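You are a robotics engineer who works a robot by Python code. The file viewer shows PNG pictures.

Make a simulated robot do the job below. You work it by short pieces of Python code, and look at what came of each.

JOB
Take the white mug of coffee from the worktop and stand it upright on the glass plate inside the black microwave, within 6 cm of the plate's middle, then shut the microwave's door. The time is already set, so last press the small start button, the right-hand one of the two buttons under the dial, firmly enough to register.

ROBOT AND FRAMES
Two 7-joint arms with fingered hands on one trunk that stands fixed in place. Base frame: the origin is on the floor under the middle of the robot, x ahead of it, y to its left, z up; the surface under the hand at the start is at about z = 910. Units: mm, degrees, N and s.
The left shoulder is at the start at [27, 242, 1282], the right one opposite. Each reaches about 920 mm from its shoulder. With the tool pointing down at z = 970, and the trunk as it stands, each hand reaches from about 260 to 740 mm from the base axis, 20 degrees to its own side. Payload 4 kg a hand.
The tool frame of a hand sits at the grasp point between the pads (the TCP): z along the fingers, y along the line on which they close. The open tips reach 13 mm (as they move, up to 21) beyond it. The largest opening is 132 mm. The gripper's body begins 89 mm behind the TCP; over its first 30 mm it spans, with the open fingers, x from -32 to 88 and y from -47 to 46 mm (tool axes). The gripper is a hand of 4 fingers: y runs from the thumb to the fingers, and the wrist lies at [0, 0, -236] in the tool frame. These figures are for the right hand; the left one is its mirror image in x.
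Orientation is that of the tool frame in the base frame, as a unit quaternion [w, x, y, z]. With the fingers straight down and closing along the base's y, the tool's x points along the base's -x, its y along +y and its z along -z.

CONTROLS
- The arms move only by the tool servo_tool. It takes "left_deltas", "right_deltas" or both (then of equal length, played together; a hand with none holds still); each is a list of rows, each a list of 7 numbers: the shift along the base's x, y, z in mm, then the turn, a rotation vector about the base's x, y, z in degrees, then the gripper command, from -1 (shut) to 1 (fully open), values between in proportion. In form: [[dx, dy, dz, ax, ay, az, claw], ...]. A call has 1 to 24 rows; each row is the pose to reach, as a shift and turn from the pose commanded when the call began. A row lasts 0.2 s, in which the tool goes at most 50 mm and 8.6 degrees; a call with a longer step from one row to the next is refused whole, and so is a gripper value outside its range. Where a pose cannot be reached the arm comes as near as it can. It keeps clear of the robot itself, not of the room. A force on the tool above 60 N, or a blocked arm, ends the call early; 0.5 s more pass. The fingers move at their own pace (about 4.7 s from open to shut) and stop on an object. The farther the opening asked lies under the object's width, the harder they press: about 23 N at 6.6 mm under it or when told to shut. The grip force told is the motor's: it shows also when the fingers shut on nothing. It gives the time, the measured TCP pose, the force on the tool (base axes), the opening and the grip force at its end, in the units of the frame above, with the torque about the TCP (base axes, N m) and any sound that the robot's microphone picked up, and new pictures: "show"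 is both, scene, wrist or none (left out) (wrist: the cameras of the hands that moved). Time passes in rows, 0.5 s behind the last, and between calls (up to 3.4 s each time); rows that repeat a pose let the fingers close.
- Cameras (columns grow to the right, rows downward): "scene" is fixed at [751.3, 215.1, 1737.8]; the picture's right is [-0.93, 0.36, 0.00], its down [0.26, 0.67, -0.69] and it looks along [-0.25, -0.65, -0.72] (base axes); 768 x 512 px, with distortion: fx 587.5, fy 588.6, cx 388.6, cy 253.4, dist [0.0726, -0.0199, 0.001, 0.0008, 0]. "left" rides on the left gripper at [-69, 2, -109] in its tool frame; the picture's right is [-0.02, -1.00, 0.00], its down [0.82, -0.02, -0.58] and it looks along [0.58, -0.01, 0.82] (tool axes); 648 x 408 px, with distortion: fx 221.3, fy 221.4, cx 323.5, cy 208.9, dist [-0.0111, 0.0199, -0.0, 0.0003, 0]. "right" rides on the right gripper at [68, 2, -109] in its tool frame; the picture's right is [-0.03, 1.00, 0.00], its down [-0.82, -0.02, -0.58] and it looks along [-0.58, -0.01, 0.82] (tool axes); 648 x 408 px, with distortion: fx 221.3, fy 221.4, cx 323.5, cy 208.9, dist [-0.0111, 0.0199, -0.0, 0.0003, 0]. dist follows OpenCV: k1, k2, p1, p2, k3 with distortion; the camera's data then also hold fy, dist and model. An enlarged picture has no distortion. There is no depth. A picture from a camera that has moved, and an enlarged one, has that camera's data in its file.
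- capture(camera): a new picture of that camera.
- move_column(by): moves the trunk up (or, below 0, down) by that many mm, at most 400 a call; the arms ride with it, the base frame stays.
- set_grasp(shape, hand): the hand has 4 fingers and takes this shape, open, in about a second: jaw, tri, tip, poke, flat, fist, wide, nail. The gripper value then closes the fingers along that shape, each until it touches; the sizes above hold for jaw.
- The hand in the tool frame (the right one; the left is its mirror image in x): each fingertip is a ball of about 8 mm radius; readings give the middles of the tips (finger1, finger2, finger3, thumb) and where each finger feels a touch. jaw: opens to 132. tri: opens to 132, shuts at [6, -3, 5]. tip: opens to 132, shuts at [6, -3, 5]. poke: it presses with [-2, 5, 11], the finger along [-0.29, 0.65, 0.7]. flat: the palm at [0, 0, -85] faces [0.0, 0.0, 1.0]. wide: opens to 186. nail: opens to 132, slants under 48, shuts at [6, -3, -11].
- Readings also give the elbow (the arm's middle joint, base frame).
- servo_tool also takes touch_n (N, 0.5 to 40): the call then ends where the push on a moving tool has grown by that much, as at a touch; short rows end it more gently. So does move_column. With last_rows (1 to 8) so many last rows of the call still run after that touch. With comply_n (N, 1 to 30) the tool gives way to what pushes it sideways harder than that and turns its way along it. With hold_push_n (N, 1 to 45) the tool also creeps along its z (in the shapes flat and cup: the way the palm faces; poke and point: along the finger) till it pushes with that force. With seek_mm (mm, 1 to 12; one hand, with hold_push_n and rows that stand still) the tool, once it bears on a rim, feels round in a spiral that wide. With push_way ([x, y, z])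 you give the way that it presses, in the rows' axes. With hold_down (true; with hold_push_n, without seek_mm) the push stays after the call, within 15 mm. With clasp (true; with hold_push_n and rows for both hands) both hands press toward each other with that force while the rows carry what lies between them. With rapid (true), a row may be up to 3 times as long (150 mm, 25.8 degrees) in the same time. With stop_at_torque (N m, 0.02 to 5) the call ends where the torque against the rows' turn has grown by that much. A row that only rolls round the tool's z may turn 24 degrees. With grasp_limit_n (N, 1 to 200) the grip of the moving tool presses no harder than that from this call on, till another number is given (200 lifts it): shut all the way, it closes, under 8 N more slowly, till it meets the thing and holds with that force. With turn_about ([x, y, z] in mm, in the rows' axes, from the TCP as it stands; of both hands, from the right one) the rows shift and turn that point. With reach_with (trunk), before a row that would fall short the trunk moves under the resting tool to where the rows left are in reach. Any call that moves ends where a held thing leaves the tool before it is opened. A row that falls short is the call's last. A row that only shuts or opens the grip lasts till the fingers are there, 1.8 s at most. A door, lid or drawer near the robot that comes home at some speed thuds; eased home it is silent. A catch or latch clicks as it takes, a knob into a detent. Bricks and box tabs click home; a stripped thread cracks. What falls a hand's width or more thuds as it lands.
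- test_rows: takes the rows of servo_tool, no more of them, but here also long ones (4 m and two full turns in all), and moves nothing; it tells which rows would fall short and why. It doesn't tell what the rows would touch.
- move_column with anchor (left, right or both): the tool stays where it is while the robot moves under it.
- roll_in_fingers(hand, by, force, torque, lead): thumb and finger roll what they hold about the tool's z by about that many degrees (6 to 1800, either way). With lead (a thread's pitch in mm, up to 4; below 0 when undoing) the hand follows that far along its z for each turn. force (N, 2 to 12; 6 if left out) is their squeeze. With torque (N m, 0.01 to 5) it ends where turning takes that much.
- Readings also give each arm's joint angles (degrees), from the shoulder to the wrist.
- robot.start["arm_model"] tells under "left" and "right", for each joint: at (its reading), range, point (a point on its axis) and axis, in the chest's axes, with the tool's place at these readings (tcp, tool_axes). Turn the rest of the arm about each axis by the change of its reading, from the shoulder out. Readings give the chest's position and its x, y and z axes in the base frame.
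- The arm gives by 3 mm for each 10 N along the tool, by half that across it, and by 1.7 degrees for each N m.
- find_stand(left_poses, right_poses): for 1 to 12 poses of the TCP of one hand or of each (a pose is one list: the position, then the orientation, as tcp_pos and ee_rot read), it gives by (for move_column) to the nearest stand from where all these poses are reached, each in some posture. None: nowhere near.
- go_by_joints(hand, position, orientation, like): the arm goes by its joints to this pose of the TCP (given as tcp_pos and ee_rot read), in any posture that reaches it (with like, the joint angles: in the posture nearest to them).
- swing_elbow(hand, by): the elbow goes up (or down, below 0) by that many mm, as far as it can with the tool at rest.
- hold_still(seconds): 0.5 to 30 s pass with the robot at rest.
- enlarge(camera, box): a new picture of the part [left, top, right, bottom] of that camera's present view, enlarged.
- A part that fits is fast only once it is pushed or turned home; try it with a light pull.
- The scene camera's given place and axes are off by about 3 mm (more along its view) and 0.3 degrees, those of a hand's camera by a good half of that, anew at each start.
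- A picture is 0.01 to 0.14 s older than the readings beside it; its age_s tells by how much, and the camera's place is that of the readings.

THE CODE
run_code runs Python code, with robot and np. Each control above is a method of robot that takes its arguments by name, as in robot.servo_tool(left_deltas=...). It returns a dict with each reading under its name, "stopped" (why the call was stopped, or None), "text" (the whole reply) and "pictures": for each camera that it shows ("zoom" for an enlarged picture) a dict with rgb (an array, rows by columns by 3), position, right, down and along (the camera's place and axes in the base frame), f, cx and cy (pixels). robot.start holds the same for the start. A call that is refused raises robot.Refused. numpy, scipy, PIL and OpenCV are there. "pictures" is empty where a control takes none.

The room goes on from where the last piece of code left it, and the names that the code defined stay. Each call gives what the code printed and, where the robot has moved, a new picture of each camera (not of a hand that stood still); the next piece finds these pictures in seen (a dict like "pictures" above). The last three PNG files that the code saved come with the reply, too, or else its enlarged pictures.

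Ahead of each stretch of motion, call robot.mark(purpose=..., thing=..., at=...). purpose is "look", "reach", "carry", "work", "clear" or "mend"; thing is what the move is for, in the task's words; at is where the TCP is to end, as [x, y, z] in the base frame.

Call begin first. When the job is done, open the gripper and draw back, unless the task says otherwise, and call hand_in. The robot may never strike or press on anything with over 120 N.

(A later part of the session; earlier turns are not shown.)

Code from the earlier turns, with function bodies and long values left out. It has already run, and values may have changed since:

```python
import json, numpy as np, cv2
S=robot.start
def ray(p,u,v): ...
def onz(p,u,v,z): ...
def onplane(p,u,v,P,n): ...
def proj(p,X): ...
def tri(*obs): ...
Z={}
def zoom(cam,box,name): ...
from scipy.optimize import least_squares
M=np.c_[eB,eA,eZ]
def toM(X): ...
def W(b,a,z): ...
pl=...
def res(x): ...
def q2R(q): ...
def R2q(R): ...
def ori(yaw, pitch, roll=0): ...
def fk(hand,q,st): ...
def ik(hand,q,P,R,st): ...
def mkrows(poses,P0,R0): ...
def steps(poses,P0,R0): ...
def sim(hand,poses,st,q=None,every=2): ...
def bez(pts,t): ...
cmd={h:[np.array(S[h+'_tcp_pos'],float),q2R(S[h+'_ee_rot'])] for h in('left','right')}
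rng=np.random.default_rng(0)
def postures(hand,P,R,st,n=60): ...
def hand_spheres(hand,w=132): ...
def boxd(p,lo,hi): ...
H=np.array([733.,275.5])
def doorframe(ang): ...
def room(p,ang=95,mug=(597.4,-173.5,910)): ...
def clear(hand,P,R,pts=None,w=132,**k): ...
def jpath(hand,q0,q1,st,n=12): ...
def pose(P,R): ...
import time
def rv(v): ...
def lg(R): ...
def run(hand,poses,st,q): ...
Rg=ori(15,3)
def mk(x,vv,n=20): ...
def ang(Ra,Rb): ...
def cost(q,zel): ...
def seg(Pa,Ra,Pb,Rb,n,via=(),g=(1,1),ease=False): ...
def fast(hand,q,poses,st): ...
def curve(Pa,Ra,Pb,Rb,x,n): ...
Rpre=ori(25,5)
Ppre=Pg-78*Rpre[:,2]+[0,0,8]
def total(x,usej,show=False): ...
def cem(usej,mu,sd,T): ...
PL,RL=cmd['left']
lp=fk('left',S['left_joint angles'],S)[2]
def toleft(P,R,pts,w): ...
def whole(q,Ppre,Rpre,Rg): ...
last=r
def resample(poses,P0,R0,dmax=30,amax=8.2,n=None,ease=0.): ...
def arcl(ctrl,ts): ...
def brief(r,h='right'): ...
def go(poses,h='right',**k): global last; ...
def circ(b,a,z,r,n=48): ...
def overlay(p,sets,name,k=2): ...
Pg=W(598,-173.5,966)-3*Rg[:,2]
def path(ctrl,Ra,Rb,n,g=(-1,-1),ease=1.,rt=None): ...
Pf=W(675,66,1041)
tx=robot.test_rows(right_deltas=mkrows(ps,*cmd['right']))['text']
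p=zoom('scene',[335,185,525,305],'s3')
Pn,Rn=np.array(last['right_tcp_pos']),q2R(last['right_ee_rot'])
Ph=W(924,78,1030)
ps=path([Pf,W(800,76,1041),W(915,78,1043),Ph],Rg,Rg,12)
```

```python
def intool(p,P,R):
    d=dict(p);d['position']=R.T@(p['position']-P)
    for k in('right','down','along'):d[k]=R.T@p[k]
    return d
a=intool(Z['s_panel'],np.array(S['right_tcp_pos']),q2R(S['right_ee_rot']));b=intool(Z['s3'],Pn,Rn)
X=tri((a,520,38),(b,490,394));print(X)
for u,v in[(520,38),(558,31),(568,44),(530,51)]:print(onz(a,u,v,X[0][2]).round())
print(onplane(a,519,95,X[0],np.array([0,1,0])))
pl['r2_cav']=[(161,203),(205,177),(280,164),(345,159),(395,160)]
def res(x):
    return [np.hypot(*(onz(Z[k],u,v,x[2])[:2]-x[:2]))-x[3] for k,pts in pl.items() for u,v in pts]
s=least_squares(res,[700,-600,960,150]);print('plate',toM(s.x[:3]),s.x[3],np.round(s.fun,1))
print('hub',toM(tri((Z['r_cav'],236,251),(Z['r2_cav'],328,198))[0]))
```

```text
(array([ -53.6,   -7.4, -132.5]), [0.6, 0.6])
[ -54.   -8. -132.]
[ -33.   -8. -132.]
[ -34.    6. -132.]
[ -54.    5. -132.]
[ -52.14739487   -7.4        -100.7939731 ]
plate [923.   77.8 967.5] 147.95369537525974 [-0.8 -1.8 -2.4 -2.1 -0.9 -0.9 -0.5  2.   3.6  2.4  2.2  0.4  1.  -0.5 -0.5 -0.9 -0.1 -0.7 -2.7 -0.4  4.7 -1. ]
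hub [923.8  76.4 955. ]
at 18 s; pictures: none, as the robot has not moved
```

```python
Ph=W(928,77,1029)
robot.mark(purpose='carry',thing='white mug of coffee',at=[float(a) for a in W(928,77,1017)])
ps=path([Pf,W(800,74,1041),W(920,77,1045),Ph],Rg,Rg,13)
r=go(ps)
if r['stopped'] is None and abs(r['right_contact_force'][2]+4.5)<2.5:
    r=go([(Ph-[0,0,1.5*i],Rg,-1) for i in range(1,15)],touch_n=3.5)
```

```text
stopped None t 21.5 tcpM [ 928.9   77.8 1028.1] F(M) [-0.6  0.2 -4.2] w 68.9 grip 22.6
time_s: 21.5
right_tcp_pos: [711.8, -601.8, 1028.1]
right_ee_rot: [0.178, 0.7, -0.186, 0.666]
right_contact_force: [-0.3, 0.6, -4.2]
right_moment: [0.01, 0.01, 0.03]
right_gripper_width: 68.9
right_finger_force: 22.6
right_shape: jaw
right_fingertips: [[18.4, 44.3, 5.6], [-18.0, 44.4, 4.9], [-17.9, -41.6, 5.4], [18.4, -42.8, 5.1]]
right_touch: [[18.4, 41.0, 5.0], [-18.3, 39.4, 4.4], [-17.5, -37.6, 5.1], [18.0, -38.3, 4.7]]
right_joint angles: [27.2, 24.1, 8.1, 71.7, -29.0, -20.7, 135.9]
right_elbow: [196.1, -389.6, 1006.8]
right joints allow a turn about the tool's z of: [230.0, -360.0]
trunk travel left (down, up): [-508.0, 247.0]
chest position: [8.3, -0.2, 1281.2]
chest axes: [[0.9996, 0.0, -0.0266], [0.0, 1.0, 0.0003], [0.0266, -0.0003, 0.9996]]
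err [ 0.9  0.8 -0.9] [-0.  -0.2  0.2]
stopped stopped in row 9 (right hand): the force on the tool changed by as much as was asked; the commanded pose now lies on the row's line, as far along as the tool got t 23.9 tcpM [ 928.4   76.3 1019.8] F(M) [-0.3 -0.7 -0.4] w 68.9 grip 23.0
time_s: 23.9
right_tcp_pos: [710.4, -602.5, 1019.8]
right_ee_rot: [0.179, 0.701, -0.186, 0.665]
right_contact_force: [-0.7, -0.3, -0.4]
right_moment: [-0.03, 0.04, 0.01]
right_gripper_width: 68.9
right_finger_force: 23.0
right_shape: jaw
right_fingertips: [[18.4, 44.3, 5.6], [-18.0, 44.4, 4.9], [-17.9, -41.6, 5.4], [18.4, -42.8, 5.1]]
right_touch: [[19.1, 39.4, 4.4], [-17.6, 39.6, 4.4], [-18.2, -36.8, 5.3], [19.1, -38.5, 4.9]]
right_joint angles: [27.2, 23.0, 9.4, 70.3, -30.7, -19.0, 136.0]
right_elbow: [195.6, -384.4, 1005.3]
right joints allow a turn about the tool's z of: [230.0, -360.0]
trunk travel left (down, up): [-508.0, 247.0]
chest position: [8.1, -0.7, 1281.9]
chest axes: [[0.9997, 0.0, -0.0261], [0.0, 1.0, 0.0001], [0.0261, -0.0001, 0.9997]]
stopped in row 9 (right hand): the force on the tool changed by as much as was asked; the commanded pose now lies on the row's line, as far along as the tool got
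err [ 0.4 -0.7 11.8] [-0.2 -0.1  0.1]
at 24 s; pictures: scene, right
```

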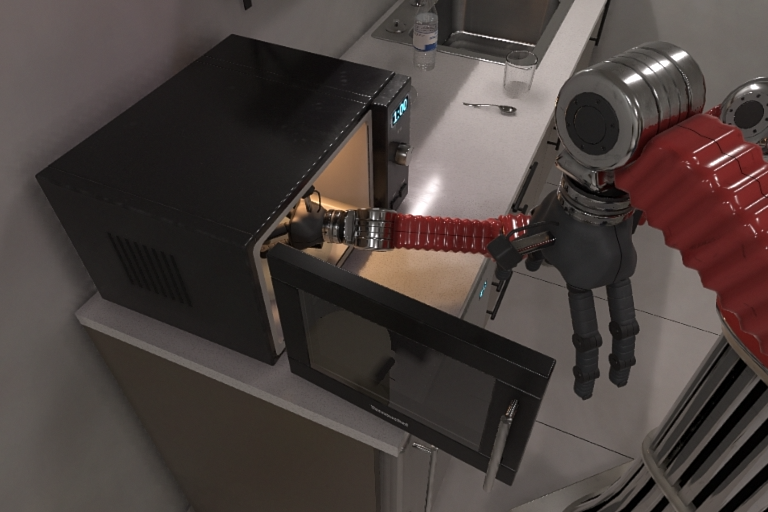

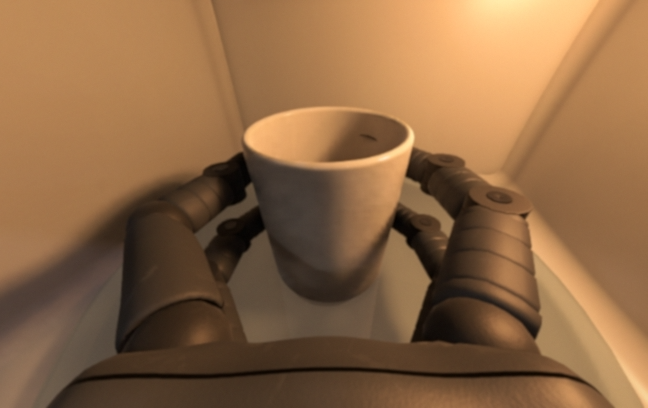

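```python
Pp=cmd['right'][0].copy();cmd['right'][1]=Rg.copy()
mugM=toM(Pp+3*Rg[:,2]);print(mugM)
Pw=W(735,52,1050)
robot.mark(purpose='clear',thing='white mug of coffee',at=[float(a) for a in Pw])
ps=path([Pp,Pp-70*Rg[:,2]+[0,0,22],W(800,45,1045),Pw],Rg,Rg,10,g=(.65,.65))
ps=[(P,R,.65 if np.linalg.norm(P-Pp)<110 else .3) for P,R,g in ps]
r=go([(Pp,Rg,.65)]+ps)
```

```text
[ 931.3   77.1 1019.6]
stopped None t 28.0 tcpM [ 733.8   53.4 1048.7] F(M) [ 0.2  0.5 -0.5] w 83.0 grip 0.0
time_s: 28.0
right_tcp_pos: [556.6, -481.1, 1048.7]
right_ee_rot: [0.179, 0.7, -0.187, 0.665]
right_contact_force: [0.5, 0.2, -0.5]
right_moment: [0.03, 0.01, 0.0]
right_gripper_width: 83.0
right_finger_force: 0.0
right_shape: jaw
right_fingertips: [[18.4, 50.5, 4.8], [-17.9, 49.8, 5.4], [-18.4, -50.8, 4.9], [18.3, -50.2, 4.5]]
right_joint angles: [-0.4, 16.8, 9.4, 116.6, -29.6, -40.6, 132.2]
right_elbow: [46.2, -350.5, 944.4]
right joints allow a turn about the tool's z of: [90.0, -360.0]
trunk travel left (down, up): [-508.0, 247.0]
chest position: [7.9, -0.7, 1281.6]
chest axes: [[0.9997, 0.0, -0.0261], [0.0, 1.0, 0.0001], [0.0261, -0.0001, 0.9997]]
err [-1.2  1.4 -1.3] [-0.1 -0.1 -0. ]
at 28 s; pictures: scene, right
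```

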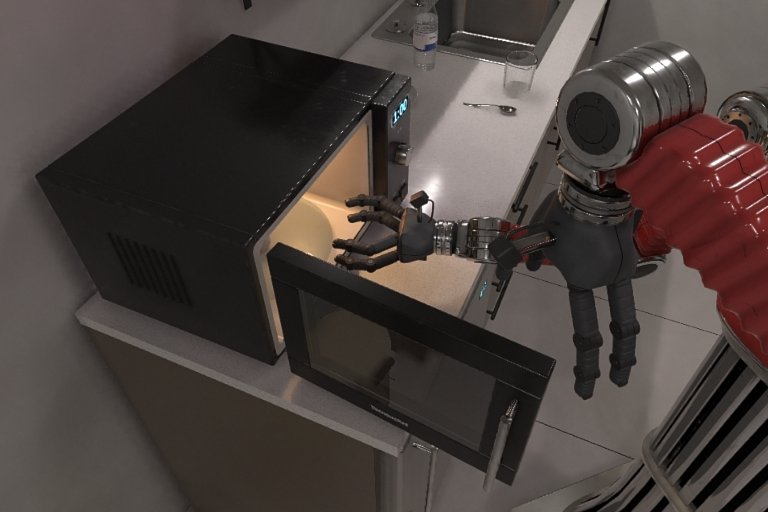

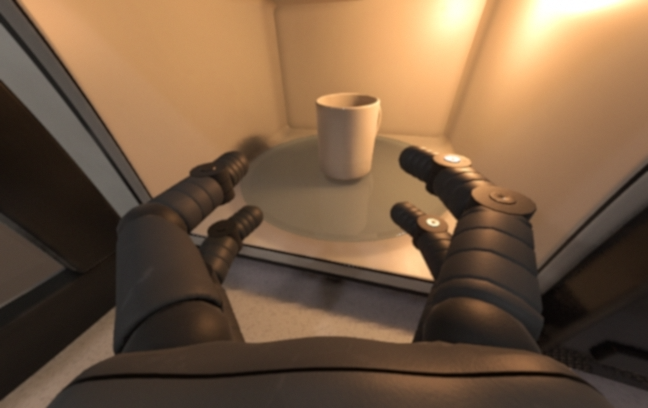

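```python
p=zoom('right',[225,80,475,250],'r4');overlay(p,[circ(924,78,967,149),circ(931.3,77.1,1059.5,39.5),circ(931.3,77.1,964,35)],'r4')
p=zoom('scene',[325,180,525,300],'s4')
Pn,Rn=np.array(last['right_tcp_pos']),q2R(last['right_ee_rot'])
overlay(p,[[Pn+Rn@[0,y,-236] for y in(-62,0,62)]],'s4')
for u,v in[(218,134),(299,135),(183,311)]:print(onplane(b,u,v,[29,0,0],np.array([1,0,0])).round())
print(onplane(b,261,398,[-7,0,0],np.array([1,0,0])).round(),onplane(b,392,201,[18,0,0],np.array([1,0,0])).round())
```

```text
r4 (411, 648, 3) 534.2 260.2 311.2
s4 (512, 768, 3) 2263.7 244.7 307.3
[ 29.  52. -13.]
[ 29.  54. -46.]
[ 29. -51. -15.]
[ -7. -60. -45.] [ 18.  30. -87.]
at 28 s; pictures: r4.png, s4.png
```

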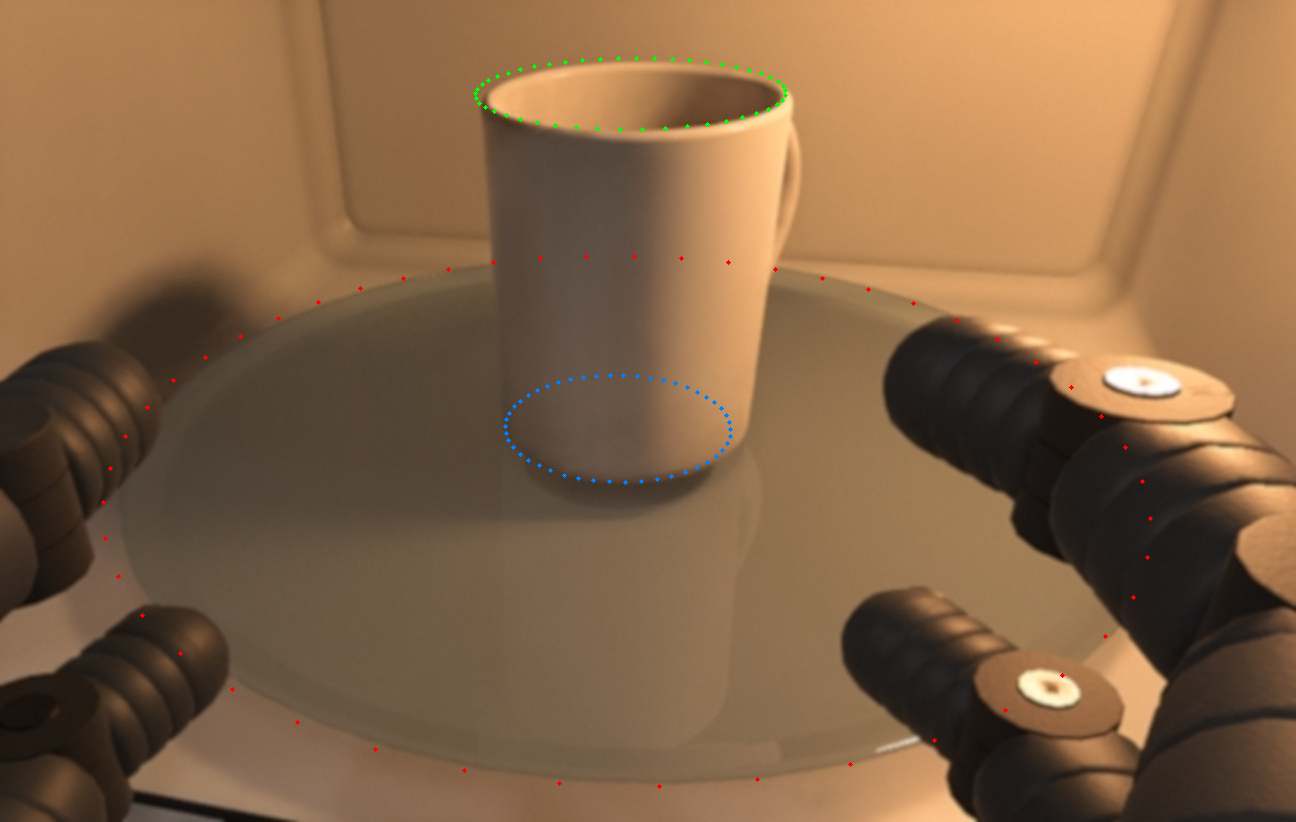

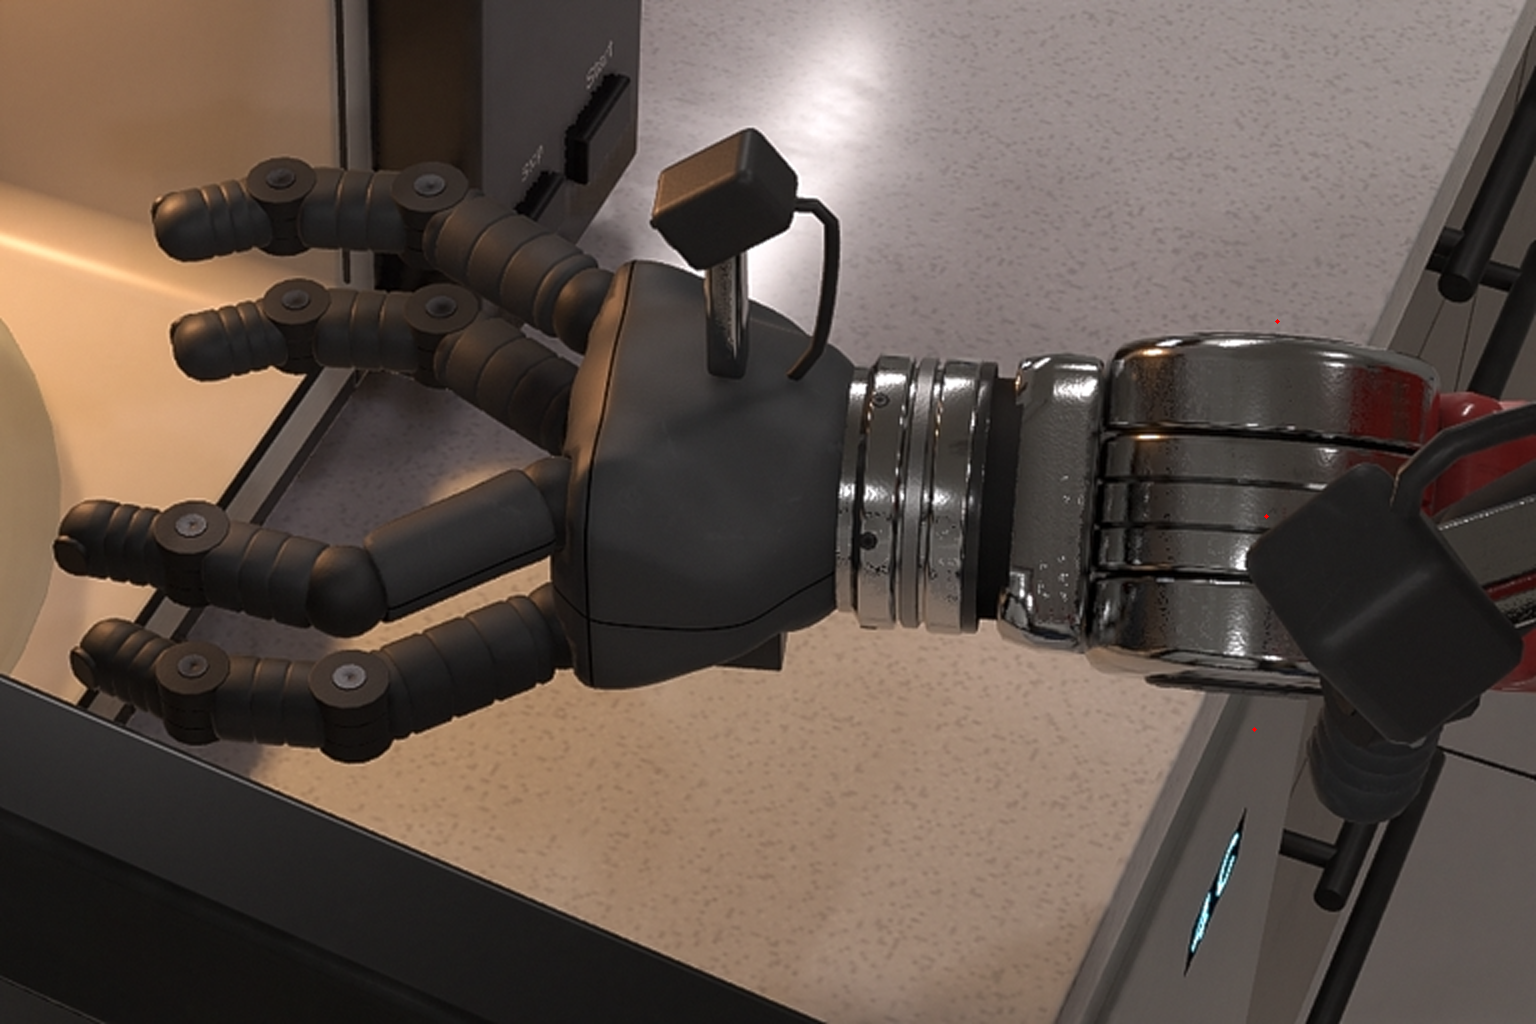

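```python
def hand_spheres(hand,w=132):
    s=[];sx=1 if hand=='right' else -1;h=w/2+8
    J=np.array([[30,-87],[np.interp(h,[8,44,74],[38,56,62]),np.interp(h,[8,44,74],[-40,-46,-51])],[np.interp(h,[8,44,74],[23,52,73]),np.interp(h,[8,44,74],[-11,-14,-17])],[h,5]]);rr=[12,13,11,8]
    for x in(-18,18):
        for sy in(-1,1):
            for t in np.linspace(0,3,13):s.append((x,sy*np.interp(t,range(4),J[:,0]),np.interp(t,range(4),J[:,1]),np.interp(t,range(4),rr)))
    for z in(-105,-125):
        for y in(-14,14):s.append((0,y,z,35))
    s+=[(sx*72,0,-119,22),(sx*50,0,-135,20),(-sx*44,0,-108,12),(-sx*44,0,-126,12),(0,0,-165,38),(0,0,-195,45),(0,0,-236,62)]
    return np.array(s,float)
LH=hand_spheres('left');LHc=np.r_[LH[:,:3]@RL.T+PL,[lp[3]*(1-t)+lp[5]*t for t in np.linspace(0,1,6)]];LHr=np.r_[LH[:,3],[62]*6]
HC=hand_spheres('right',2)
def dgap(P,R,th):
    d=room((HC[:,:3]@R.T+P)@M,ang=th,mug=None)['door']-HC[:,3];return d.min(),HC[d.argmin(),:3].round()
def touchpose(th,r,z,R):
    u,n=doorframe(th);off=120.
    for _ in range(40):
        P=W(*(H+r*u+off*n),z);off-=dgap(P,R,th)[0]
    return P
TH=[0,10,25,45,70,95]
def sweep(th):
    r=np.interp(th,TH,[240,238,228,208,185,170]);yaw=np.interp(th,TH,[15,22,38,58,74,82]);pit=np.interp(th,TH,[18,25,38,50,55,55]);z=np.interp(th,TH,[1176,1176,1177,1179,1182,1184])
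    R=ori(yaw,pit);return touchpose(th,r,z,R),R,-.97
Ph,Rh,_=sweep(95);Ph0=Ph+W(0,14,0);print(toM(Ph))
reach=path([Pw,W(620,50,1075),W(585,140,1290),W(565,270,1290),W(566,345,1295),Ph0],Rg,Rh,20,g=(-.97,-.97),ease=.8,rt=lambda u:min(1,u/.85))
q=last['right_joint angles']
for i,(P,R,g) in enumerate(reach):
    q,ep,er,pts=ik('right',q,P,R,last);w=max(2,83-5.6*i)
    print(i,toM(P).round(),q.round(),round(ep+er,1),toM(pts[3]).round(),clear('right',P,R,pts,w=w,mug=None),'L',toleft(P,R,pts,w))
for th in (95,85,75,65,55,45,35,25,15,8,0):
    P,R,g=sweep(th);q,ep,er,pts=ik('right',q,P,R,last)
    f=np.array([pts[3]*(1-t)+pts[5]*t for t in np.linspace(0,1,9)])
    print(th,toM(P).round(),q.round(),round(ep+er,1),dgap(P,R,th)[1],clear('right',P,R,pts,w=2,mug=None,ang=th),'arm-door',round(room(f@M,ang=th)['door'].min()-62),'L',toleft(P,R,pts,2))
print(steps(reach,Pw,Rg))
print(robot.test_rows(right_deltas=mkrows(reach[1::2]+[sweep(t) for t in (95,85,75,65,55,45,35,25,15,8,0)],*cmd['right']))['text'])
```

```text
[ 568.2  342.4 1184. ]
0 [ 727.   52. 1052.] [ -2.  18.   9. 118. -27. -42. 131.] 0.0 [ 281. -225.  947.] {'top': 90, 'mw': 76, 'door': 136, 'handle': 273} L 255
1 [ 714.   53. 1057.] [ -3.  21.   8. 122. -23. -45. 129.] 0.0 [ 285. -241.  952.] {'top': 101, 'mw': 85, 'door': 138, 'handle': 276} L 251
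2 [ 699.   56. 1067.] [ -5.  24.   8. 126. -18. -49. 127.] 0.0 [ 293. -259.  960.] {'top': 115, 'mw': 88, 'door': 140, 'handle': 280} L 243
3 [ 681.   61. 1081.] [ -5.  28.   7. 130. -12. -55. 124.] 0.0 [ 308. -276.  971.] {'top': 133, 'mw': 83, 'door': 139, 'handle': 283} L 232
4 [ 664.   70. 1100.] [ -4.  33.   7. 135.  -4. -61. 122.] 0.0 [ 331. -286.  985.] {'top': 140, 'mw': 81, 'door': 135, 'handle': 279} L 219
5 [ 648.   82. 1122.] [  0.  37.   6. 138.   5. -69. 119.] 0.0 [ 362. -289. 1003.] {'top': 128, 'mw': 84, 'door': 128, 'handle': 262} L 205
6 [ 634.   97. 1146.] [  7.  42.   5. 140.  14. -76. 117.] 0.0 [ 397. -281. 1024.] {'top': 111, 'mw': 93, 'door': 117, 'handle': 245} L 190
7 [ 620.  116. 1171.] [ 16.  45.   2. 139.  24. -84. 116.] 0.0 [ 433. -262. 1048.] {'top': 104, 'mw': 106, 'door': 102, 'handle': 229} L 164
8 [ 608.  138. 1196.] [ 28.  46.  -3. 137.  34. -91. 114.] 0.0 [ 466. -233. 1073.] {'top': 112, 'mw': 119, 'door': 84, 'handle': 214} L 135
9 [ 598.  163. 1219.] [ 39.  44.  -8. 133.  41. -97. 112.] 0.0 [ 491. -197. 1099.] {'top': 130, 'mw': 133, 'door': 66, 'handle': 201} L 110
10 [ 588.  191. 1240.] [  50.   41.  -13.  126.   47. -102.  110.] 0.0 [ 508. -157. 1124.] {'top': 153, 'mw': 142, 'door': 55, 'handle': 191} L 89
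11 [ 581.  222. 1256.] [  58.   37.  -17.  119.   52. -105.  107.] 0.0 [ 517. -118. 1148.] {'top': 176, 'mw': 139, 'door': 45, 'handle': 183} L 73
12 [ 575.  254. 1266.] [  64.   33.  -21.  111.   55. -107.  104.] 0.0 [ 520.  -84. 1169.] {'top': 197, 'mw': 150, 'door': 39, 'handle': 176} L 63
13 [ 571.  286. 1267.] [  69.   29.  -24.  102.   57. -107.  100.] 0.0 [ 518.  -54. 1186.] {'top': 214, 'mw': 159, 'door': 41, 'handle': 170} L 60
14 [ 568.  314. 1260.] [  71.   26.  -26.   94.   58. -107.   95.] 0.0 [ 513.  -30. 1197.] {'top': 225, 'mw': 167, 'door': 36, 'handle': 164} L 66
15 [ 567.  335. 1243.] [  72.   24.  -28.   90.   58. -105.   93.] 0.0 [ 508.  -18. 1196.] {'top': 224, 'mw': 161, 'door': 33, 'handle': 154} L 68
16 [ 568.  347. 1223.] [  70.   23.  -29.   89.   56. -103.   92.] 0.0 [ 504.  -16. 1186.] {'top': 215, 'mw': 156, 'door': 28, 'handle': 142} L 67
17 [ 568.  353. 1206.] [  68.   23.  -29.   89.   55. -101.   92.] 0.0 [ 501.  -17. 1176.] {'top': 205, 'mw': 154, 'door': 21, 'handle': 132} L 67
18 [ 568.  355. 1192.] [  67.   23.  -30.   89.   55. -100.   92.] 0.0 [ 499.  -19. 1168.] {'top': 198, 'mw': 152, 'door': 15, 'handle': 126} L 63
19 [ 568.  356. 1184.] [ 66.  23. -30.  89.  55. -99.  91.] 0.0 [ 498.  -21. 1163.] {'top': 193, 'mw': 152, 'door': 11, 'handle': 123} L 60
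95 [ 568.  342. 1184.] [  65.   25.  -29.   92.   55. -100.   92.] 0.0 [-18.  38. -40.] {'top': 188, 'mw': 150, 'door': 0, 'handle': 124} arm-door 104 L 64
85 [ 552.  320. 1183.] [  62.   26.  -28.  100.   55. -103.   98.] 0.0 [-18.  38. -40.] {'top': 177, 'mw': 164, 'door': 0, 'handle': 111} arm-door 91 L 42
75 [ 540.  291. 1182.] [  59.   29.  -26.  107.   55. -105.  104.] 0.0 [-18.  38. -40.] {'top': 167, 'mw': 161, 'door': 0, 'handle': 102} arm-door 73 L 31
65 [ 533.  256. 1181.] [  56.   32.  -24.  115.   55. -108.  110.] 0.0 [-18.  38. -40.] {'top': 155, 'mw': 152, 'door': 0, 'handle': 94} arm-door 49 L 34
55 [ 532.  215. 1180.] [  51.   36.  -20.  124.   54. -109.  117.] 0.0 [-18.  38. -40.] {'top': 145, 'mw': 146, 'door': 0, 'handle': 70} arm-door 19 L 54
45 [ 544.  170. 1179.] [  45.   41.  -14.  130.   53. -110.  121.] 0.0 [-18.  38. -40.] {'top': 138, 'mw': 148, 'door': 0, 'handle': 53} arm-door 0 L 88
35 [ 570.  123. 1178.] [  35.   47.   -6.  136.   48. -106.  126.] 0.0 [-18.  38. -40.] {'top': 131, 'mw': 160, 'door': 0, 'handle': 55} arm-door 27 L 134
25 [ 605.   84. 1177.] [  25.   51.    2.  139.   40. -101.  129.] 0.0 [ 18.  31. -26.] {'top': 128, 'mw': 130, 'door': 0, 'handle': 48} arm-door 68 L 175
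15 [ 647.   56. 1176.] [ 17.  51.   5. 139.  25. -94. 132.] 0.0 [ 18.  24. -11.] {'top': 122, 'mw': 91, 'door': 0, 'handle': 37} arm-door 119 L 196
8 [ 677.   43. 1176.] [ 14.  49.   4. 137.  14. -90. 135.] 0.0 [18.  9.  5.] {'top': 118, 'mw': 62, 'door': 0, 'handle': 35} arm-door 154 L 194
0 [ 713.   36. 1176.] [ 14.  48.   2. 132.   4. -85. 137.] 0.0 [18.  9.  5.] {'top': 113, 'mw': 29, 'door': 0, 'handle': 39} arm-door 180 L 191
(array([ 8.2, 13.7, 18.7, 23. , 26.7, 29.8, 32.3, 34.2, 35.4, 36. , 36. , 35.4, 34.1, 32.2, 29.7, 26.5, 22.9, 18.7, 13.7,  8.2]), array([1.5, 2.6, 3.5, 4.4, 5.1, 5.6, 6.1, 6.5, 6.7, 6.8, 6.8, 6.7, 6.5, 6.1, 5.6, 2.4, 0. , 0. , 0. , 0. ]))
every row is in reach
right fingertips at the last pose, as now bent (base frame): [[513.0, -527.0, 1191.0], [504.0, -521.0, 1157.0], [554.0, -434.0, 1157.0], [564.0, -439.0, 1191.0]]
at 28 s; pictures: scene
```

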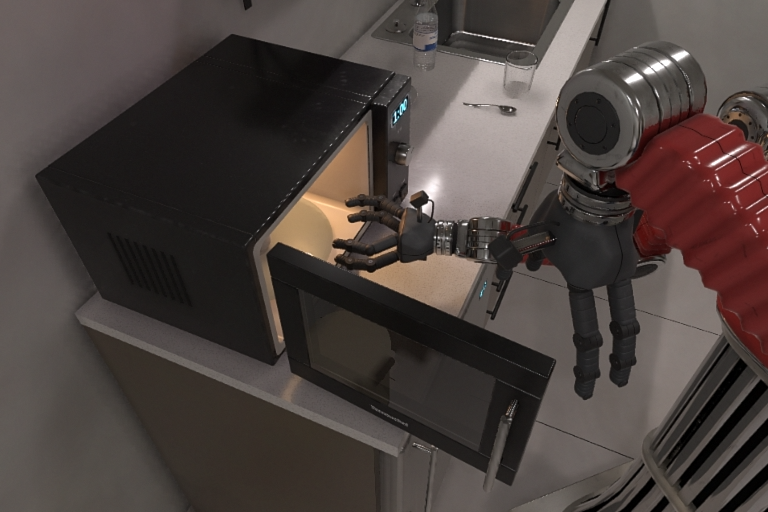

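```python
from scipy.interpolate import PchipInterpolator as PC
TH=[0,22,45,68,95]
def touchpose(th,r,z,R):
    u,n=doorframe(th);c=(HC[:,:3]@R.T)@M;h=np.maximum(c[:,2]+z-1203,0);ok=h<HC[:,3]
    off=np.max(np.sqrt(HC[ok,3]**2-h[ok]**2)-c[ok,:2]@n)
    return W(*(H+r*u+off*n),z)
x0=np.array([240,228,205,180,165, 15,30,48,70,80, 18,35,48,55,55, 0,0,0],float)
def mksweep(x):
    fr,fy,fp=PC(TH,x[0:5]),PC(TH,x[5:10]),PC(TH,x[10:15])
    def f(th):
        R=ori(float(fy(th)),float(fp(th)));return touchpose(th,float(fr(th)),np.interp(th,[0,45,95],[1176,1182,1186]),R),R,-.97
    return f
def mkreach(x,n):
    Ph,Rh,_=mksweep(x)(95);m=toM(Ph);Ph0=Ph+W(0,14,0)
    ps=path([Pw,W(620,50,1075),W(m[0]+15,140,1290),W(m[0],270,1290),W(m[0],m[1]+3,1295),Ph0],Rg,Rh,n,g=(-.97,-.97),ease=.8,rt=lambda u:min(1,u/.9))
    t=np.linspace(0,1,n+1)[1:]
    return [(P,rv(M@x[15:18]*np.sin(np.pi*tt)**2)@R,g) for (P,R,g),tt in zip(ps,t)]
def ev(x,show=False):
    f=mksweep(x);ths=(95,85,75,65,55,47,40,30,20,10,0);sw=[f(t) for t in ths];re=mkreach(x,10)
    Q=fast('right',last['right_joint angles'],re+sw,last);pen=0
    for q,(P,R,g),th in zip(Q,re+sw,(None,)*10+ths):
        pts=fk('right',q,last)[2];fa=np.array([pts[3]*(1-t)+pts[5]*t for t in np.linspace(0,1,9)])
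        d=room(fa@M,ang=95 if th is None else th);ad=min(d['door'].min(),d['handle'].min())-62;tl=toleft(P,R,pts,2) if (th or 0)>50 else 99
        pen+=max(0,38-ad)**2+max(0,48-tl)**2+10*max(0,q[3]-140)**2+10*max(0,abs(q[5])-110)**2
        if show:print(th,toM(P).round(),q.round(),toM(pts[3]).round(),round(ad),tl)
    return pen+(((x-x0)/np.r_[[2,4,4,4,4],[2]*5,[1.5]*5,[4]*3])**2).sum()
t0=time.time();mu=x0.copy();C=np.diag(np.r_[[10]*5,[6]*5,[4]*5,[10]*3]**2.);best=(ev(x0),x0)
while time.time()-t0<50:
    X=rng.multivariate_normal(mu,C,30);f=np.array([ev(x) for x in X]);o=np.argsort(f)[:8]
    if f[o[0]]<best[0]:best=(f[o[0]],X[o[0]])
    D=X[o]-mu;C=.8*C+.2*D.T@D/8;mu=X[o].mean(0)
print(best[0],best[1].round());ev(best[1],True)
```

```text
23.547996227146726 [239. 229. 205. 169. 162.  14.  31.  48.  75.  82.  18.  35.  48.  55.  55.   6.  -1.   9.]
None [ 715.   53. 1057.] [ -4.  21.   9. 122. -23. -44. 130.] [ 284. -244.  953.] 227 99
None [ 682.   61. 1081.] [ -7.  30.   9. 130.  -9. -50. 126.] [ 307. -290.  976.] 250 99
None [ 650.   81. 1122.] [ -6.  42.  10. 137.   9. -57. 123.] [ 358. -324. 1021.] 263 99
None [ 624.  116. 1171.] [  5.  55.   7. 138.  31. -63. 121.] [ 427. -328. 1084.] 259 99
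None [ 603.  163. 1219.] [ 32.  61. -10. 132.  51. -70. 117.] [ 490. -289. 1149.] 245 99
None [ 589.  221. 1256.] [ 57.  54. -26. 120.  63. -81. 109.] [ 527. -211. 1184.] 229 99
None [ 580.  285. 1268.] [ 71.  42. -35. 105.  67. -89. 101.] [ 537. -123. 1211.] 204 99
None [ 577.  334. 1244.] [ 76.  34. -40.  91.  69. -92.  94.] [ 530.  -67. 1224.] 161 99
None [ 576.  351. 1207.] [ 75.  31. -42.  88.  67. -91.  94.] [ 525.  -54. 1213.] 127 99
None [ 576.  355. 1186.] [ 73.  31. -43.  88.  66. -89.  95.] [ 523.  -55. 1203.] 110 99
95 [ 576.  341. 1186.] [ 72.  33. -42.  91.  66. -90.  96.] [ 526.  -68. 1200.] 116 72
85 [ 566.  319. 1185.] [ 70.  36. -42.  97.  67. -92.  99.] [ 528.  -86. 1196.] 109 58
75 [ 556.  294. 1184.] [ 68.  39. -41. 103.  67. -93. 105.] [ 531. -106. 1191.] 97 48
65 [ 550.  263. 1184.] [ 66.  43. -39. 110.  66. -95. 113.] [ 532. -132. 1188.] 81 47
55 [ 542.  221. 1183.] [ 63.  48. -37. 122.  61. -97. 128.] [ 531. -169. 1184.] 54 55
47 [ 546.  179. 1182.] [ 59.  54. -35. 130.  57. -99. 139.] [ 528. -206. 1184.] 38 99
40 [ 561.  144. 1181.] [ 55.  60. -33. 135.  54. -97. 145.] [ 521. -245. 1189.] 45 99
30 [ 591.  101. 1180.] [ 46.  70. -28. 139.  48. -90. 151.] [ 503. -304. 1206.] 72 99
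20 [ 627.   70. 1179.] [ 38.  78. -27. 140.  39. -84. 158.] [ 486. -342. 1228.] 108 99
10 [ 669.   48. 1177.] [ 32.  81. -28. 137.  26. -81. 166.] [ 479. -355. 1235.] 131 99
0 [ 713.   36. 1176.] [ 30.  77. -30. 132.  11. -81. 170.] [ 481. -345. 1213.] 150 99
at 28 s; pictures: none, as the robot has not moved
```

```python
for k in (1,.5,0):
    x=best[1].copy();x[15:]*=k;f=mksweep(x);re=mkreach(x,20);ths=np.linspace(95,0,20);sw=[f(t) for t in ths]
    Rb=ori(28,15);bt=path([sw[-1][0],W(620,20,1150),W(625,-130,1030),W(640,-190,975),W(700,-180,960)],sw[-1][1],Rb,14)
    q=last['right_joint angles'];Q=[];AD=[];TL=[];E=[]
    for i,(P,R,g) in enumerate(re+sw+bt):
        q,ep,er,pts=ik('right',q,P,R,last);Q.append(q);E.append(ep+er)
        th=95 if i<20 else ths[i-20] if i<40 else 0
        fa=np.array([pts[3]*(1-t)+pts[5]*t for t in np.linspace(0,1,9)]);d=room(fa@M,ang=th);AD.append(min(d['door'].min(),d['handle'].min())-62);TL.append(toleft(P,R,pts,2))
    Q=np.array(Q);print(k,Q.min(0).round(),Q.max(0).round(),'end sweep',Q[39].round(),'btn',Q[-1].round(),round(min(AD)),min(TL),round(max(E),1),[clear('right',P,R,w=max(2,83-5.6*i),mug=None)['door'] for i,(P,R,g) in enumerate(re)],steps(re,Pw,Rg)[1].max())
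```

```text
1 [ -58.   18.  -40.   88.  -27. -102.   93.] [ 74.  77.  37. 144.  67. -10. 172.] end sweep [ 23.  73. -20. 132.   9. -82. 165.] btn [-51.  42.  35. 113. -20. -10. 166.] 29 46 5.0 [136, 139, 141, 141, 138, 131, 120, 105, 87, 70, 59, 44, 38, 40, 36, 34, 29, 21, 15, 11] 6.6
0.5 [ -56.   18.  -35.   88.  -27. -107.   92.] [ 73.  64.  37. 144.  62.  -9. 159.] end sweep [ 16.  61.  -7. 132.   6. -84. 152.] btn [-50.  40.  35. 113. -13.  -9. 157.] 11 46 5.1 [136, 139, 140, 140, 137, 129, 118, 103, 85, 68, 57, 43, 38, 40, 36, 33, 28, 21, 15, 11] 6.5
0 [ -52.   18.  -28.   88.  -27. -114.   89.] [ 71.  51.  38. 144.  56.  -9. 142.] end sweep [ 14.  49.   0. 132.   3. -85. 139.] btn [-48.  38.  36. 113.   3.  -9. 140.] -8 46 5.1 [136, 138, 140, 139, 135, 128, 117, 102, 83, 66, 55, 43, 38, 40, 36, 33, 28, 21, 15, 11] 6.4
at 28 s; pictures: none, as the robot has not moved
```

```python
xs=best[1].copy();fs=mksweep(xs);re=[(P,R,-1) for P,R,g in mkreach(xs,20)]
tx=robot.test_rows(right_deltas=mkrows(re,*cmd['right']))['text'];print(tx)
if 'every row' in tx:
    robot.mark(purpose='reach',thing="microwave's door",at=[float(a) for a in re[-1][0]]);r=go(re)
```

```text
every row is in reach
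right fingertips at the last pose, as now bent (base frame): [[703.0, -185.0, 1192.0], [680.0, -203.0, 1171.0], [619.0, -123.0, 1171.0], [642.0, -105.0, 1192.0]]
stopped None t 32.4 tcpM [ 576.6  357.2 1184.2] F(M) [0.6 0.1 0.5] w 0.0 grip 3.0
time_s: 32.4
right_tcp_pos: [660.3, -155.1, 1184.2]
right_ee_rot: [-0.097, 0.902, 0.307, 0.288]
right_contact_force: [0.5, -0.4, 0.5]
right_moment: [0.0, 0.0, 0.0]
right_gripper_width: 0.0
right_finger_force: 3.0
right_shape: jaw
right_fingertips: [[18.1, 6.0, 6.3], [-18.7, 6.7, 5.3], [-17.4, -4.3, 4.3], [17.8, -7.8, 4.6]]
right_joint angles: [70.2, 28.5, -38.1, 88.1, 61.9, -92.6, 93.3]
right_elbow: [332.5, -394.9, 1187.8]
right joints allow a turn about the tool's z of: [100.0, -270.0]
trunk travel left (down, up): [-508.0, 247.0]
chest position: [8.1, -0.5, 1281.8]
chest axes: [[0.9997, 0.0001, -0.0262], [-0.0001, 1.0, -0.0001], [0.0262, 0.0001, 0.9997]]
err [ 0.3  2.4 -1.8] [ 0.  -0.1  0.1]
at 32 s; pictures: scene, right
```

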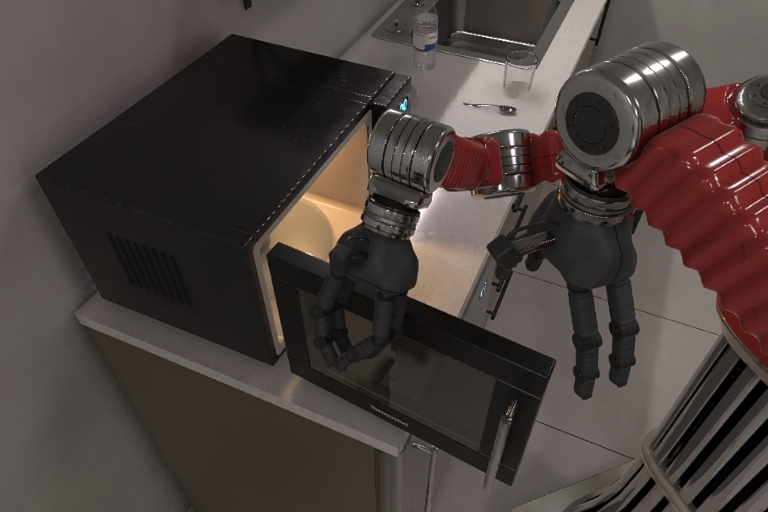

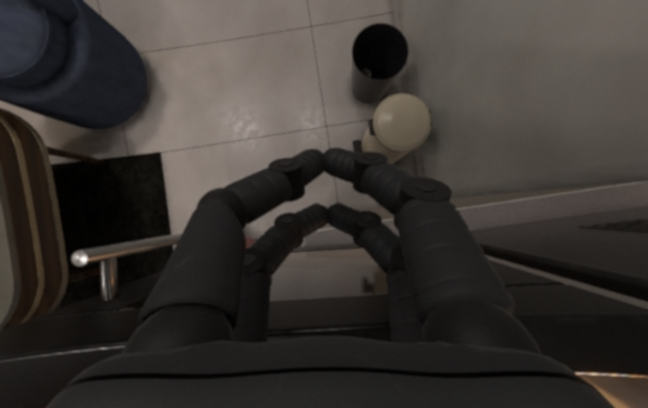

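```python
fine=[fs(t)[:2]+(-1,) for t in np.linspace(95,7,60)]
sw=resample(fine,*cmd['right'],dmax=20,amax=5,n=24,ease=.75)
print(steps(sw,*cmd['right']))
q=last['right_joint angles']
for th in (95,80,70,60,55,50,45,40,30,20,7):
    P,R,_=fs(th);q,ep,er,pts=ik('right',q,P,R,last);fa=np.array([pts[3]*(1-t)+pts[5]*t for t in np.linspace(0,1,9)]);d=room(fa@M,ang=th)['door']
    print(th,q.round(),round(d.min()),d.argmin(),toleft(P,R,pts,2))
tx=robot.test_rows(right_deltas=mkrows(sw,*cmd['right']))['text'];print(tx)
if 'every row' in tx:
    robot.mark(purpose='work',thing="microwave's door",at=[float(a) for a in fs(0)[0]]);r=go(sw)
```

```text
(array([ 5.5,  8.3, 10.8, 13.1, 15.2, 16.9, 18.4, 19.2, 17.9, 18.5, 20.4, 22.2, 22.2, 22. , 21.5, 20.7, 19.7, 18.4, 16.9, 15.2, 13.1, 10.9,  8.3,  5.5]), array([0. , 0. , 0.4, 1. , 1.7, 2.3, 2.8, 4.5, 5.2, 5.4, 5.5, 5.2, 4.2, 3.9, 3.6, 4.1, 4.1, 3.8, 3.6, 3.2, 2.8, 2.6, 2. , 1.4]))
95 [ 69.  31. -37.  91.  63. -93.  94.] 176 7 72
80 [ 66.  34. -36. 100.  63. -96. 100.] 160 6 52
70 [ 64.  38. -34. 107.  63. -98. 107.] 144 5 46
60 [  61.   42.  -32.  116.   61. -100.  117.] 120 5 48
55 [  58.   44.  -31.  122.   58. -102.  125.] 105 5 55
50 [  56.   47.  -29.  128.   55. -103.  133.] 89 4 68
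45 [  53.   51.  -27.  132.   53. -104.  137.] 85 4 85
40 [  49.   55.  -25.  135.   51. -102.  140.] 94 4 106
30 [ 39.  64. -18. 139.  46. -96. 145.] 123 5 150
20 [ 28.  70. -13. 140.  37. -89. 152.] 164 6 182
7 [ 19.  72. -12. 136.  20. -84. 159.] 217 6 190
every row is in reach
right fingertips at the last pose, as now bent (base frame): [[522.0, -462.0, 1190.0], [507.0, -456.0, 1158.0], [513.0, -445.0, 1158.0], [527.0, -450.0, 1191.0]]
stopped None t 37.7 tcpM [ 680.9   44.1 1174.8] F(M) [ 0.3 -0.4  0.3] w 0.3 grip 2.6
time_s: 37.7
right_tcp_pos: [512.6, -450.3, 1174.8]
right_ee_rot: [0.119, 0.818, -0.186, 0.532]
right_contact_force: [-0.1, -0.5, 0.3]
right_moment: [-0.03, 0.0, 0.03]
right_gripper_width: 0.3
right_finger_force: 2.6
right_shape: jaw
right_fingertips: [[18.4, 4.4, 3.6], [-18.2, 6.7, 3.6], [-17.6, -5.1, 4.2], [18.3, -5.5, 4.3]]
right_joint angles: [19.8, 73.0, -12.6, 136.1, 20.5, -83.5, 159.4]
right_elbow: [89.0, -579.9, 1186.9]
right joints allow a turn about the tool's z of: [100.0, -340.0]
trunk travel left (down, up): [-508.0, 247.0]
chest position: [7.6, -0.7, 1281.7]
chest axes: [[0.9997, 0.0, -0.0258], [0.0, 1.0, 0.0001], [0.0258, -0.0001, 0.9997]]
err [-0.8  0.9 -2.1] [0.1 0.2 0.1]
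at 38 s; pictures: scene, right
```

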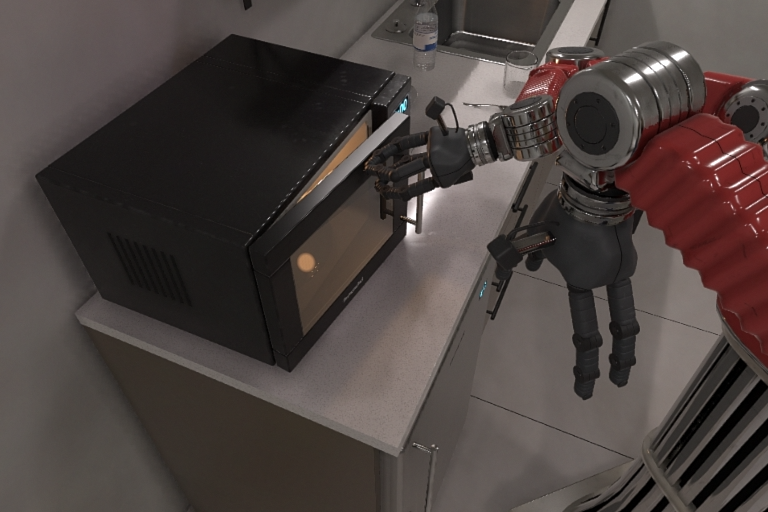

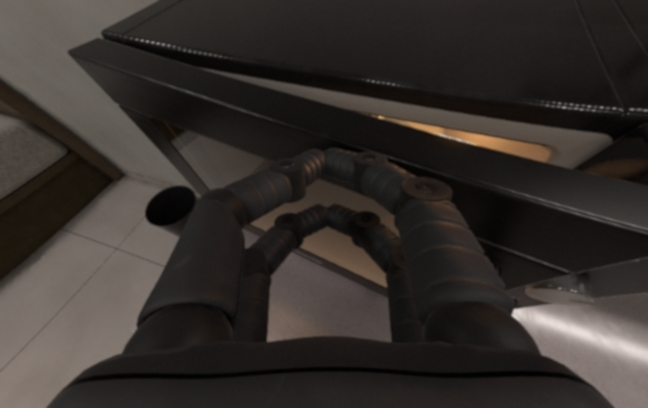

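```python
Pa,Ra=cmd['right'];Re=ori(12,17);Pe=W(722,37,1176)
s=np.r_[np.linspace(0,.66,7)[1:],np.linspace(.66,1,7)[1:]]
ps=[(Pa+(Pe-Pa)*u,rv(lg(Re@Ra.T)*min(1,u/.66))@Ra,-1) for u in s]
robot.mark(purpose='work',thing="microwave's door",at=[float(a) for a in W(715,37,1176)])
r=go(ps,touch_n=22)
zoom('scene',[330,60,470,240],'s5');zoom('right',[300,30,648,330],'r5')
```

```text
stopped None t 40.6 tcpM [ 715.5   38.5 1175. ] F(M) [-13.2   1.    0.2] w 4.0 grip 23.2
time_s: 40.6
right_tcp_pos: [533.1, -478.7, 1175.0]
right_ee_rot: [0.17, 0.77, -0.225, 0.572]
right_contact_force: [-8.6, 10.0, 0.2]
right_moment: [-0.15, -0.11, 0.11]
right_gripper_width: 4.0
right_finger_force: 23.2
right_shape: jaw
right_fingertips: [[17.8, 2.4, 2.4], [-18.2, 6.7, 3.6], [-18.2, -3.3, 3.5], [17.7, -8.6, 3.4]]
right_joint angles: [17.1, 55.9, -7.1, 130.9, 2.0, -86.1, 148.1]
right_elbow: [109.1, -530.6, 1096.2]
right joints allow a turn about the tool's z of: [100.0, -350.0]
trunk travel left (down, up): [-508.0, 247.0]
chest position: [5.2, 0.0, 1280.9]
chest axes: [[0.9997, 0.0, -0.0247], [0.0, 1.0, -0.0008], [0.0247, 0.0008, 0.9997]]
heard: click
err [-6.5  1.5 -1. ] [-0.2 -0.3  0.2]
s5 (512, 768, 3) 1686.0 351.3 550.3
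r5 (411, 648, 3) 303.1 199.0 244.4
at 41 s; pictures: scene, right, s5.png, r5.png
```

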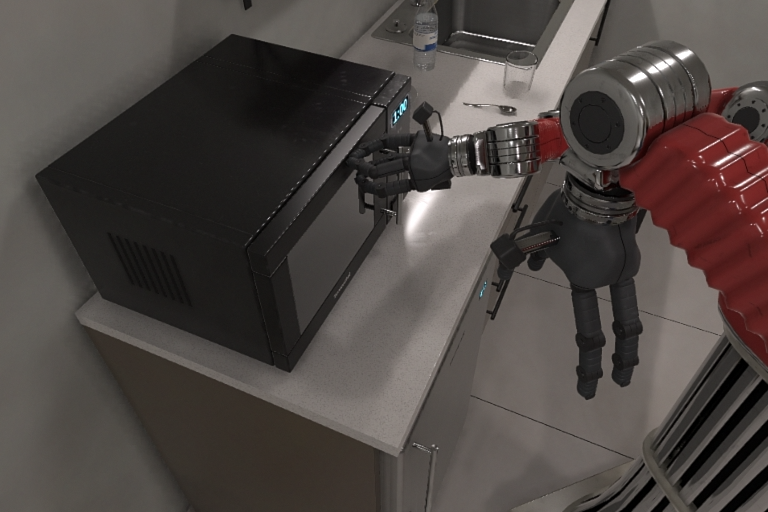

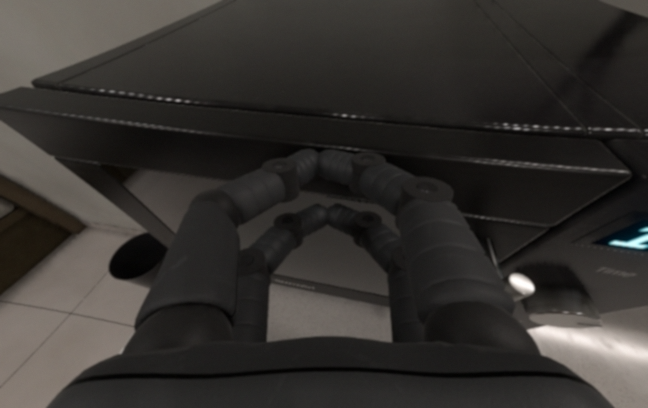

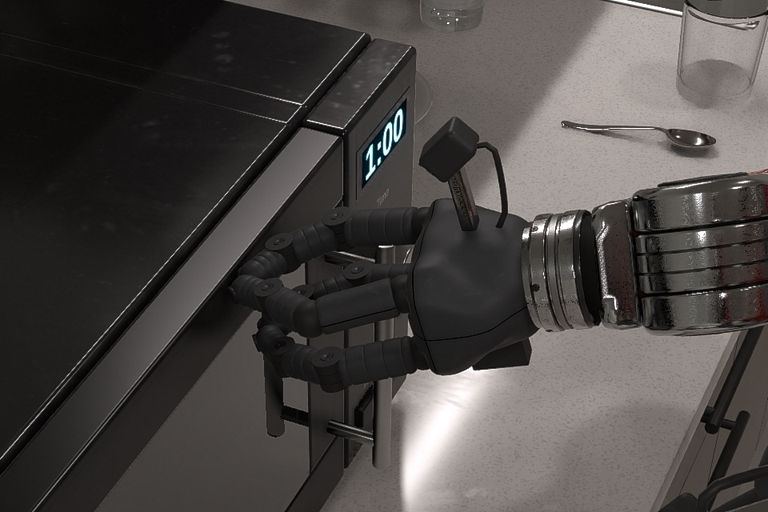

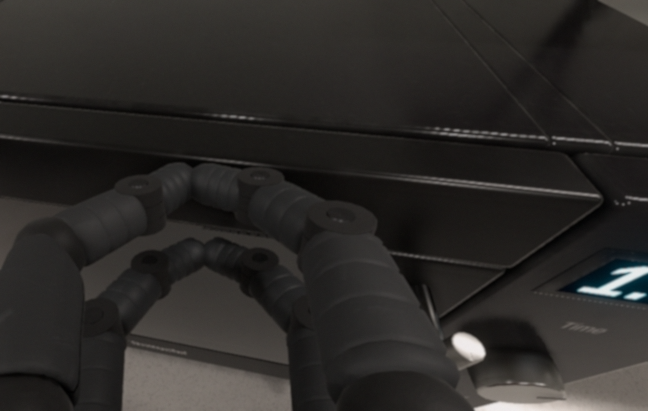

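```python
BT=W(727,-179.7,958.6)
c=[toM(tri((Z['s_btn'],*a_),(Z['l_btn'],*b_))[0]) for a_,b_ in [((425,254),(430,271)),((425,219),(470,288)),((465,160),(483,339)),((465,193),(441,324))]];print(c,np.mean(c,0))
print('txt',toM(tri((Z['s_btn'],438,149),(Z['l_btn'],531,323),(Z['r2_mug'],439,46))[0]))
Pa,Ra=cmd['right'];Rb=ori(28,14);Pb=W(662,-180,968)
def evb(x,show=False,n=12):
    ps=curve(Pa,Ra,Pb,Rb,x,n);Q=fast('right',last['right_joint angles'],ps,last);pen=0
    for i,(q,(P,R,g)) in enumerate(zip(Q,ps)):
        d=room((HC[:,:3]@R.T+P)@M,ang=0,mug=None);cl=min((v-HC[:,3]).min() for v in d.values())
        pen+=max(0,min(30,12*(i+1))-cl)**2+10*max(0,q[3]-141)**2+5*max(0,q[6]-164)**2+5*max(0,-58-q[0])**2
        if show:print(toM(P).round(),q.round(),round(cl))
    a,b=steps(ps,Pa,Ra)
    if show:print(a.sum(),b.sum())
    return a.sum()+2*b.sum()+pen
t0=time.time();mu=np.r_[-80,40,0,-60,0,0,np.zeros(6)];C=np.diag(np.r_[[25]*6,[10]*6]**2.);bb=(evb(mu),mu)
while time.time()-t0<25:
    X=rng.multivariate_normal(mu,C,30);f=np.array([evb(x) for x in X]);o=np.argsort(f)[:8]
    if f[o[0]]<bb[0]:bb=(f[o[0]],X[o[0]])
    D=X[o]-mu;C=.8*C+.2*D.T@D/8;mu=X[o].mean(0)
print(bb[0],bb[1].round());evb(bb[1],True)
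bt=resample([(P,R,-1) for P,R,g in curve(Pa,Ra,Pb,Rb,bb[1],60)],Pa,Ra,dmax=25,amax=6,n=15,ease=.8)
print(steps(bt,Pa,Ra));print(robot.test_rows(right_deltas=mkrows(bt+[(W(722,-180,962),Rb,-1)],Pa,Ra))['text'])
```

```text
[array([ 728.8, -164.4,  952.9]), array([ 729.5, -166.8,  965.3]), array([ 727.2, -190.5,  970. ]), array([ 728.7, -194.2,  953.1])] [ 728.55  -178.975  960.325]
txt [ 731.9 -179.9  981.6]
367.4412113532402 [-97.  22. -52. -51.  34.  14.   0.  -3.  10.  -0.  -1.   0.]
[ 696.   24. 1148.] [  4.  58.  -1. 135.   0. -80. 152.] 17
[ 675.   11. 1124.] [ -9.  59.   5. 138.  -3. -74. 156.] 28
[ 659.   -3. 1104.] [-20.  58.  11. 140.  -7. -68. 157.] 30
[ 648.  -18. 1087.] [-29.  55.  16. 141. -10. -62. 158.] 30
[ 640.  -34. 1072.] [-36.  52.  20. 141. -12. -56. 158.] 31
[ 637.  -50. 1058.] [-41.  49.  23. 140. -14. -50. 159.] 30
[ 636.  -68. 1045.] [-46.  46.  26. 139. -15. -44. 159.] 30
[ 638.  -88. 1032.] [-49.  44.  29. 137. -16. -38. 160.] 30
[ 642. -108. 1019.] [-52.  42.  31. 134. -17. -32. 161.] 35
[ 648. -130. 1004.] [-54.  40.  33. 130. -18. -25. 161.] 43
[ 654. -154.  987.] [-54.  38.  35. 125. -19. -18. 162.] 49
[ 662. -180.  968.] [-54.  36.  36. 119. -21. -10. 163.] 29
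334.7 16.1
(array([ 7.9, 14.1, 19.3, 23.6, 26.9, 29.3, 30.7, 31.2, 30.7, 29.3, 26.9, 23.6, 19.3, 14.1,  7.9]), array([0.7, 1.2, 1.7, 1.9, 2.1, 2. , 1.6, 1.1, 0.8, 0.6, 0.6, 0.6, 0.6, 0.5, 0.3]))
every row is in reach
right fingertips at the last pose, as now bent (base frame): [[389.0, -641.0, 979.0], [381.0, -643.0, 943.0], [384.0, -633.0, 943.0], [394.0, -632.0, 978.0]]
at 41 s; pictures: scene
```

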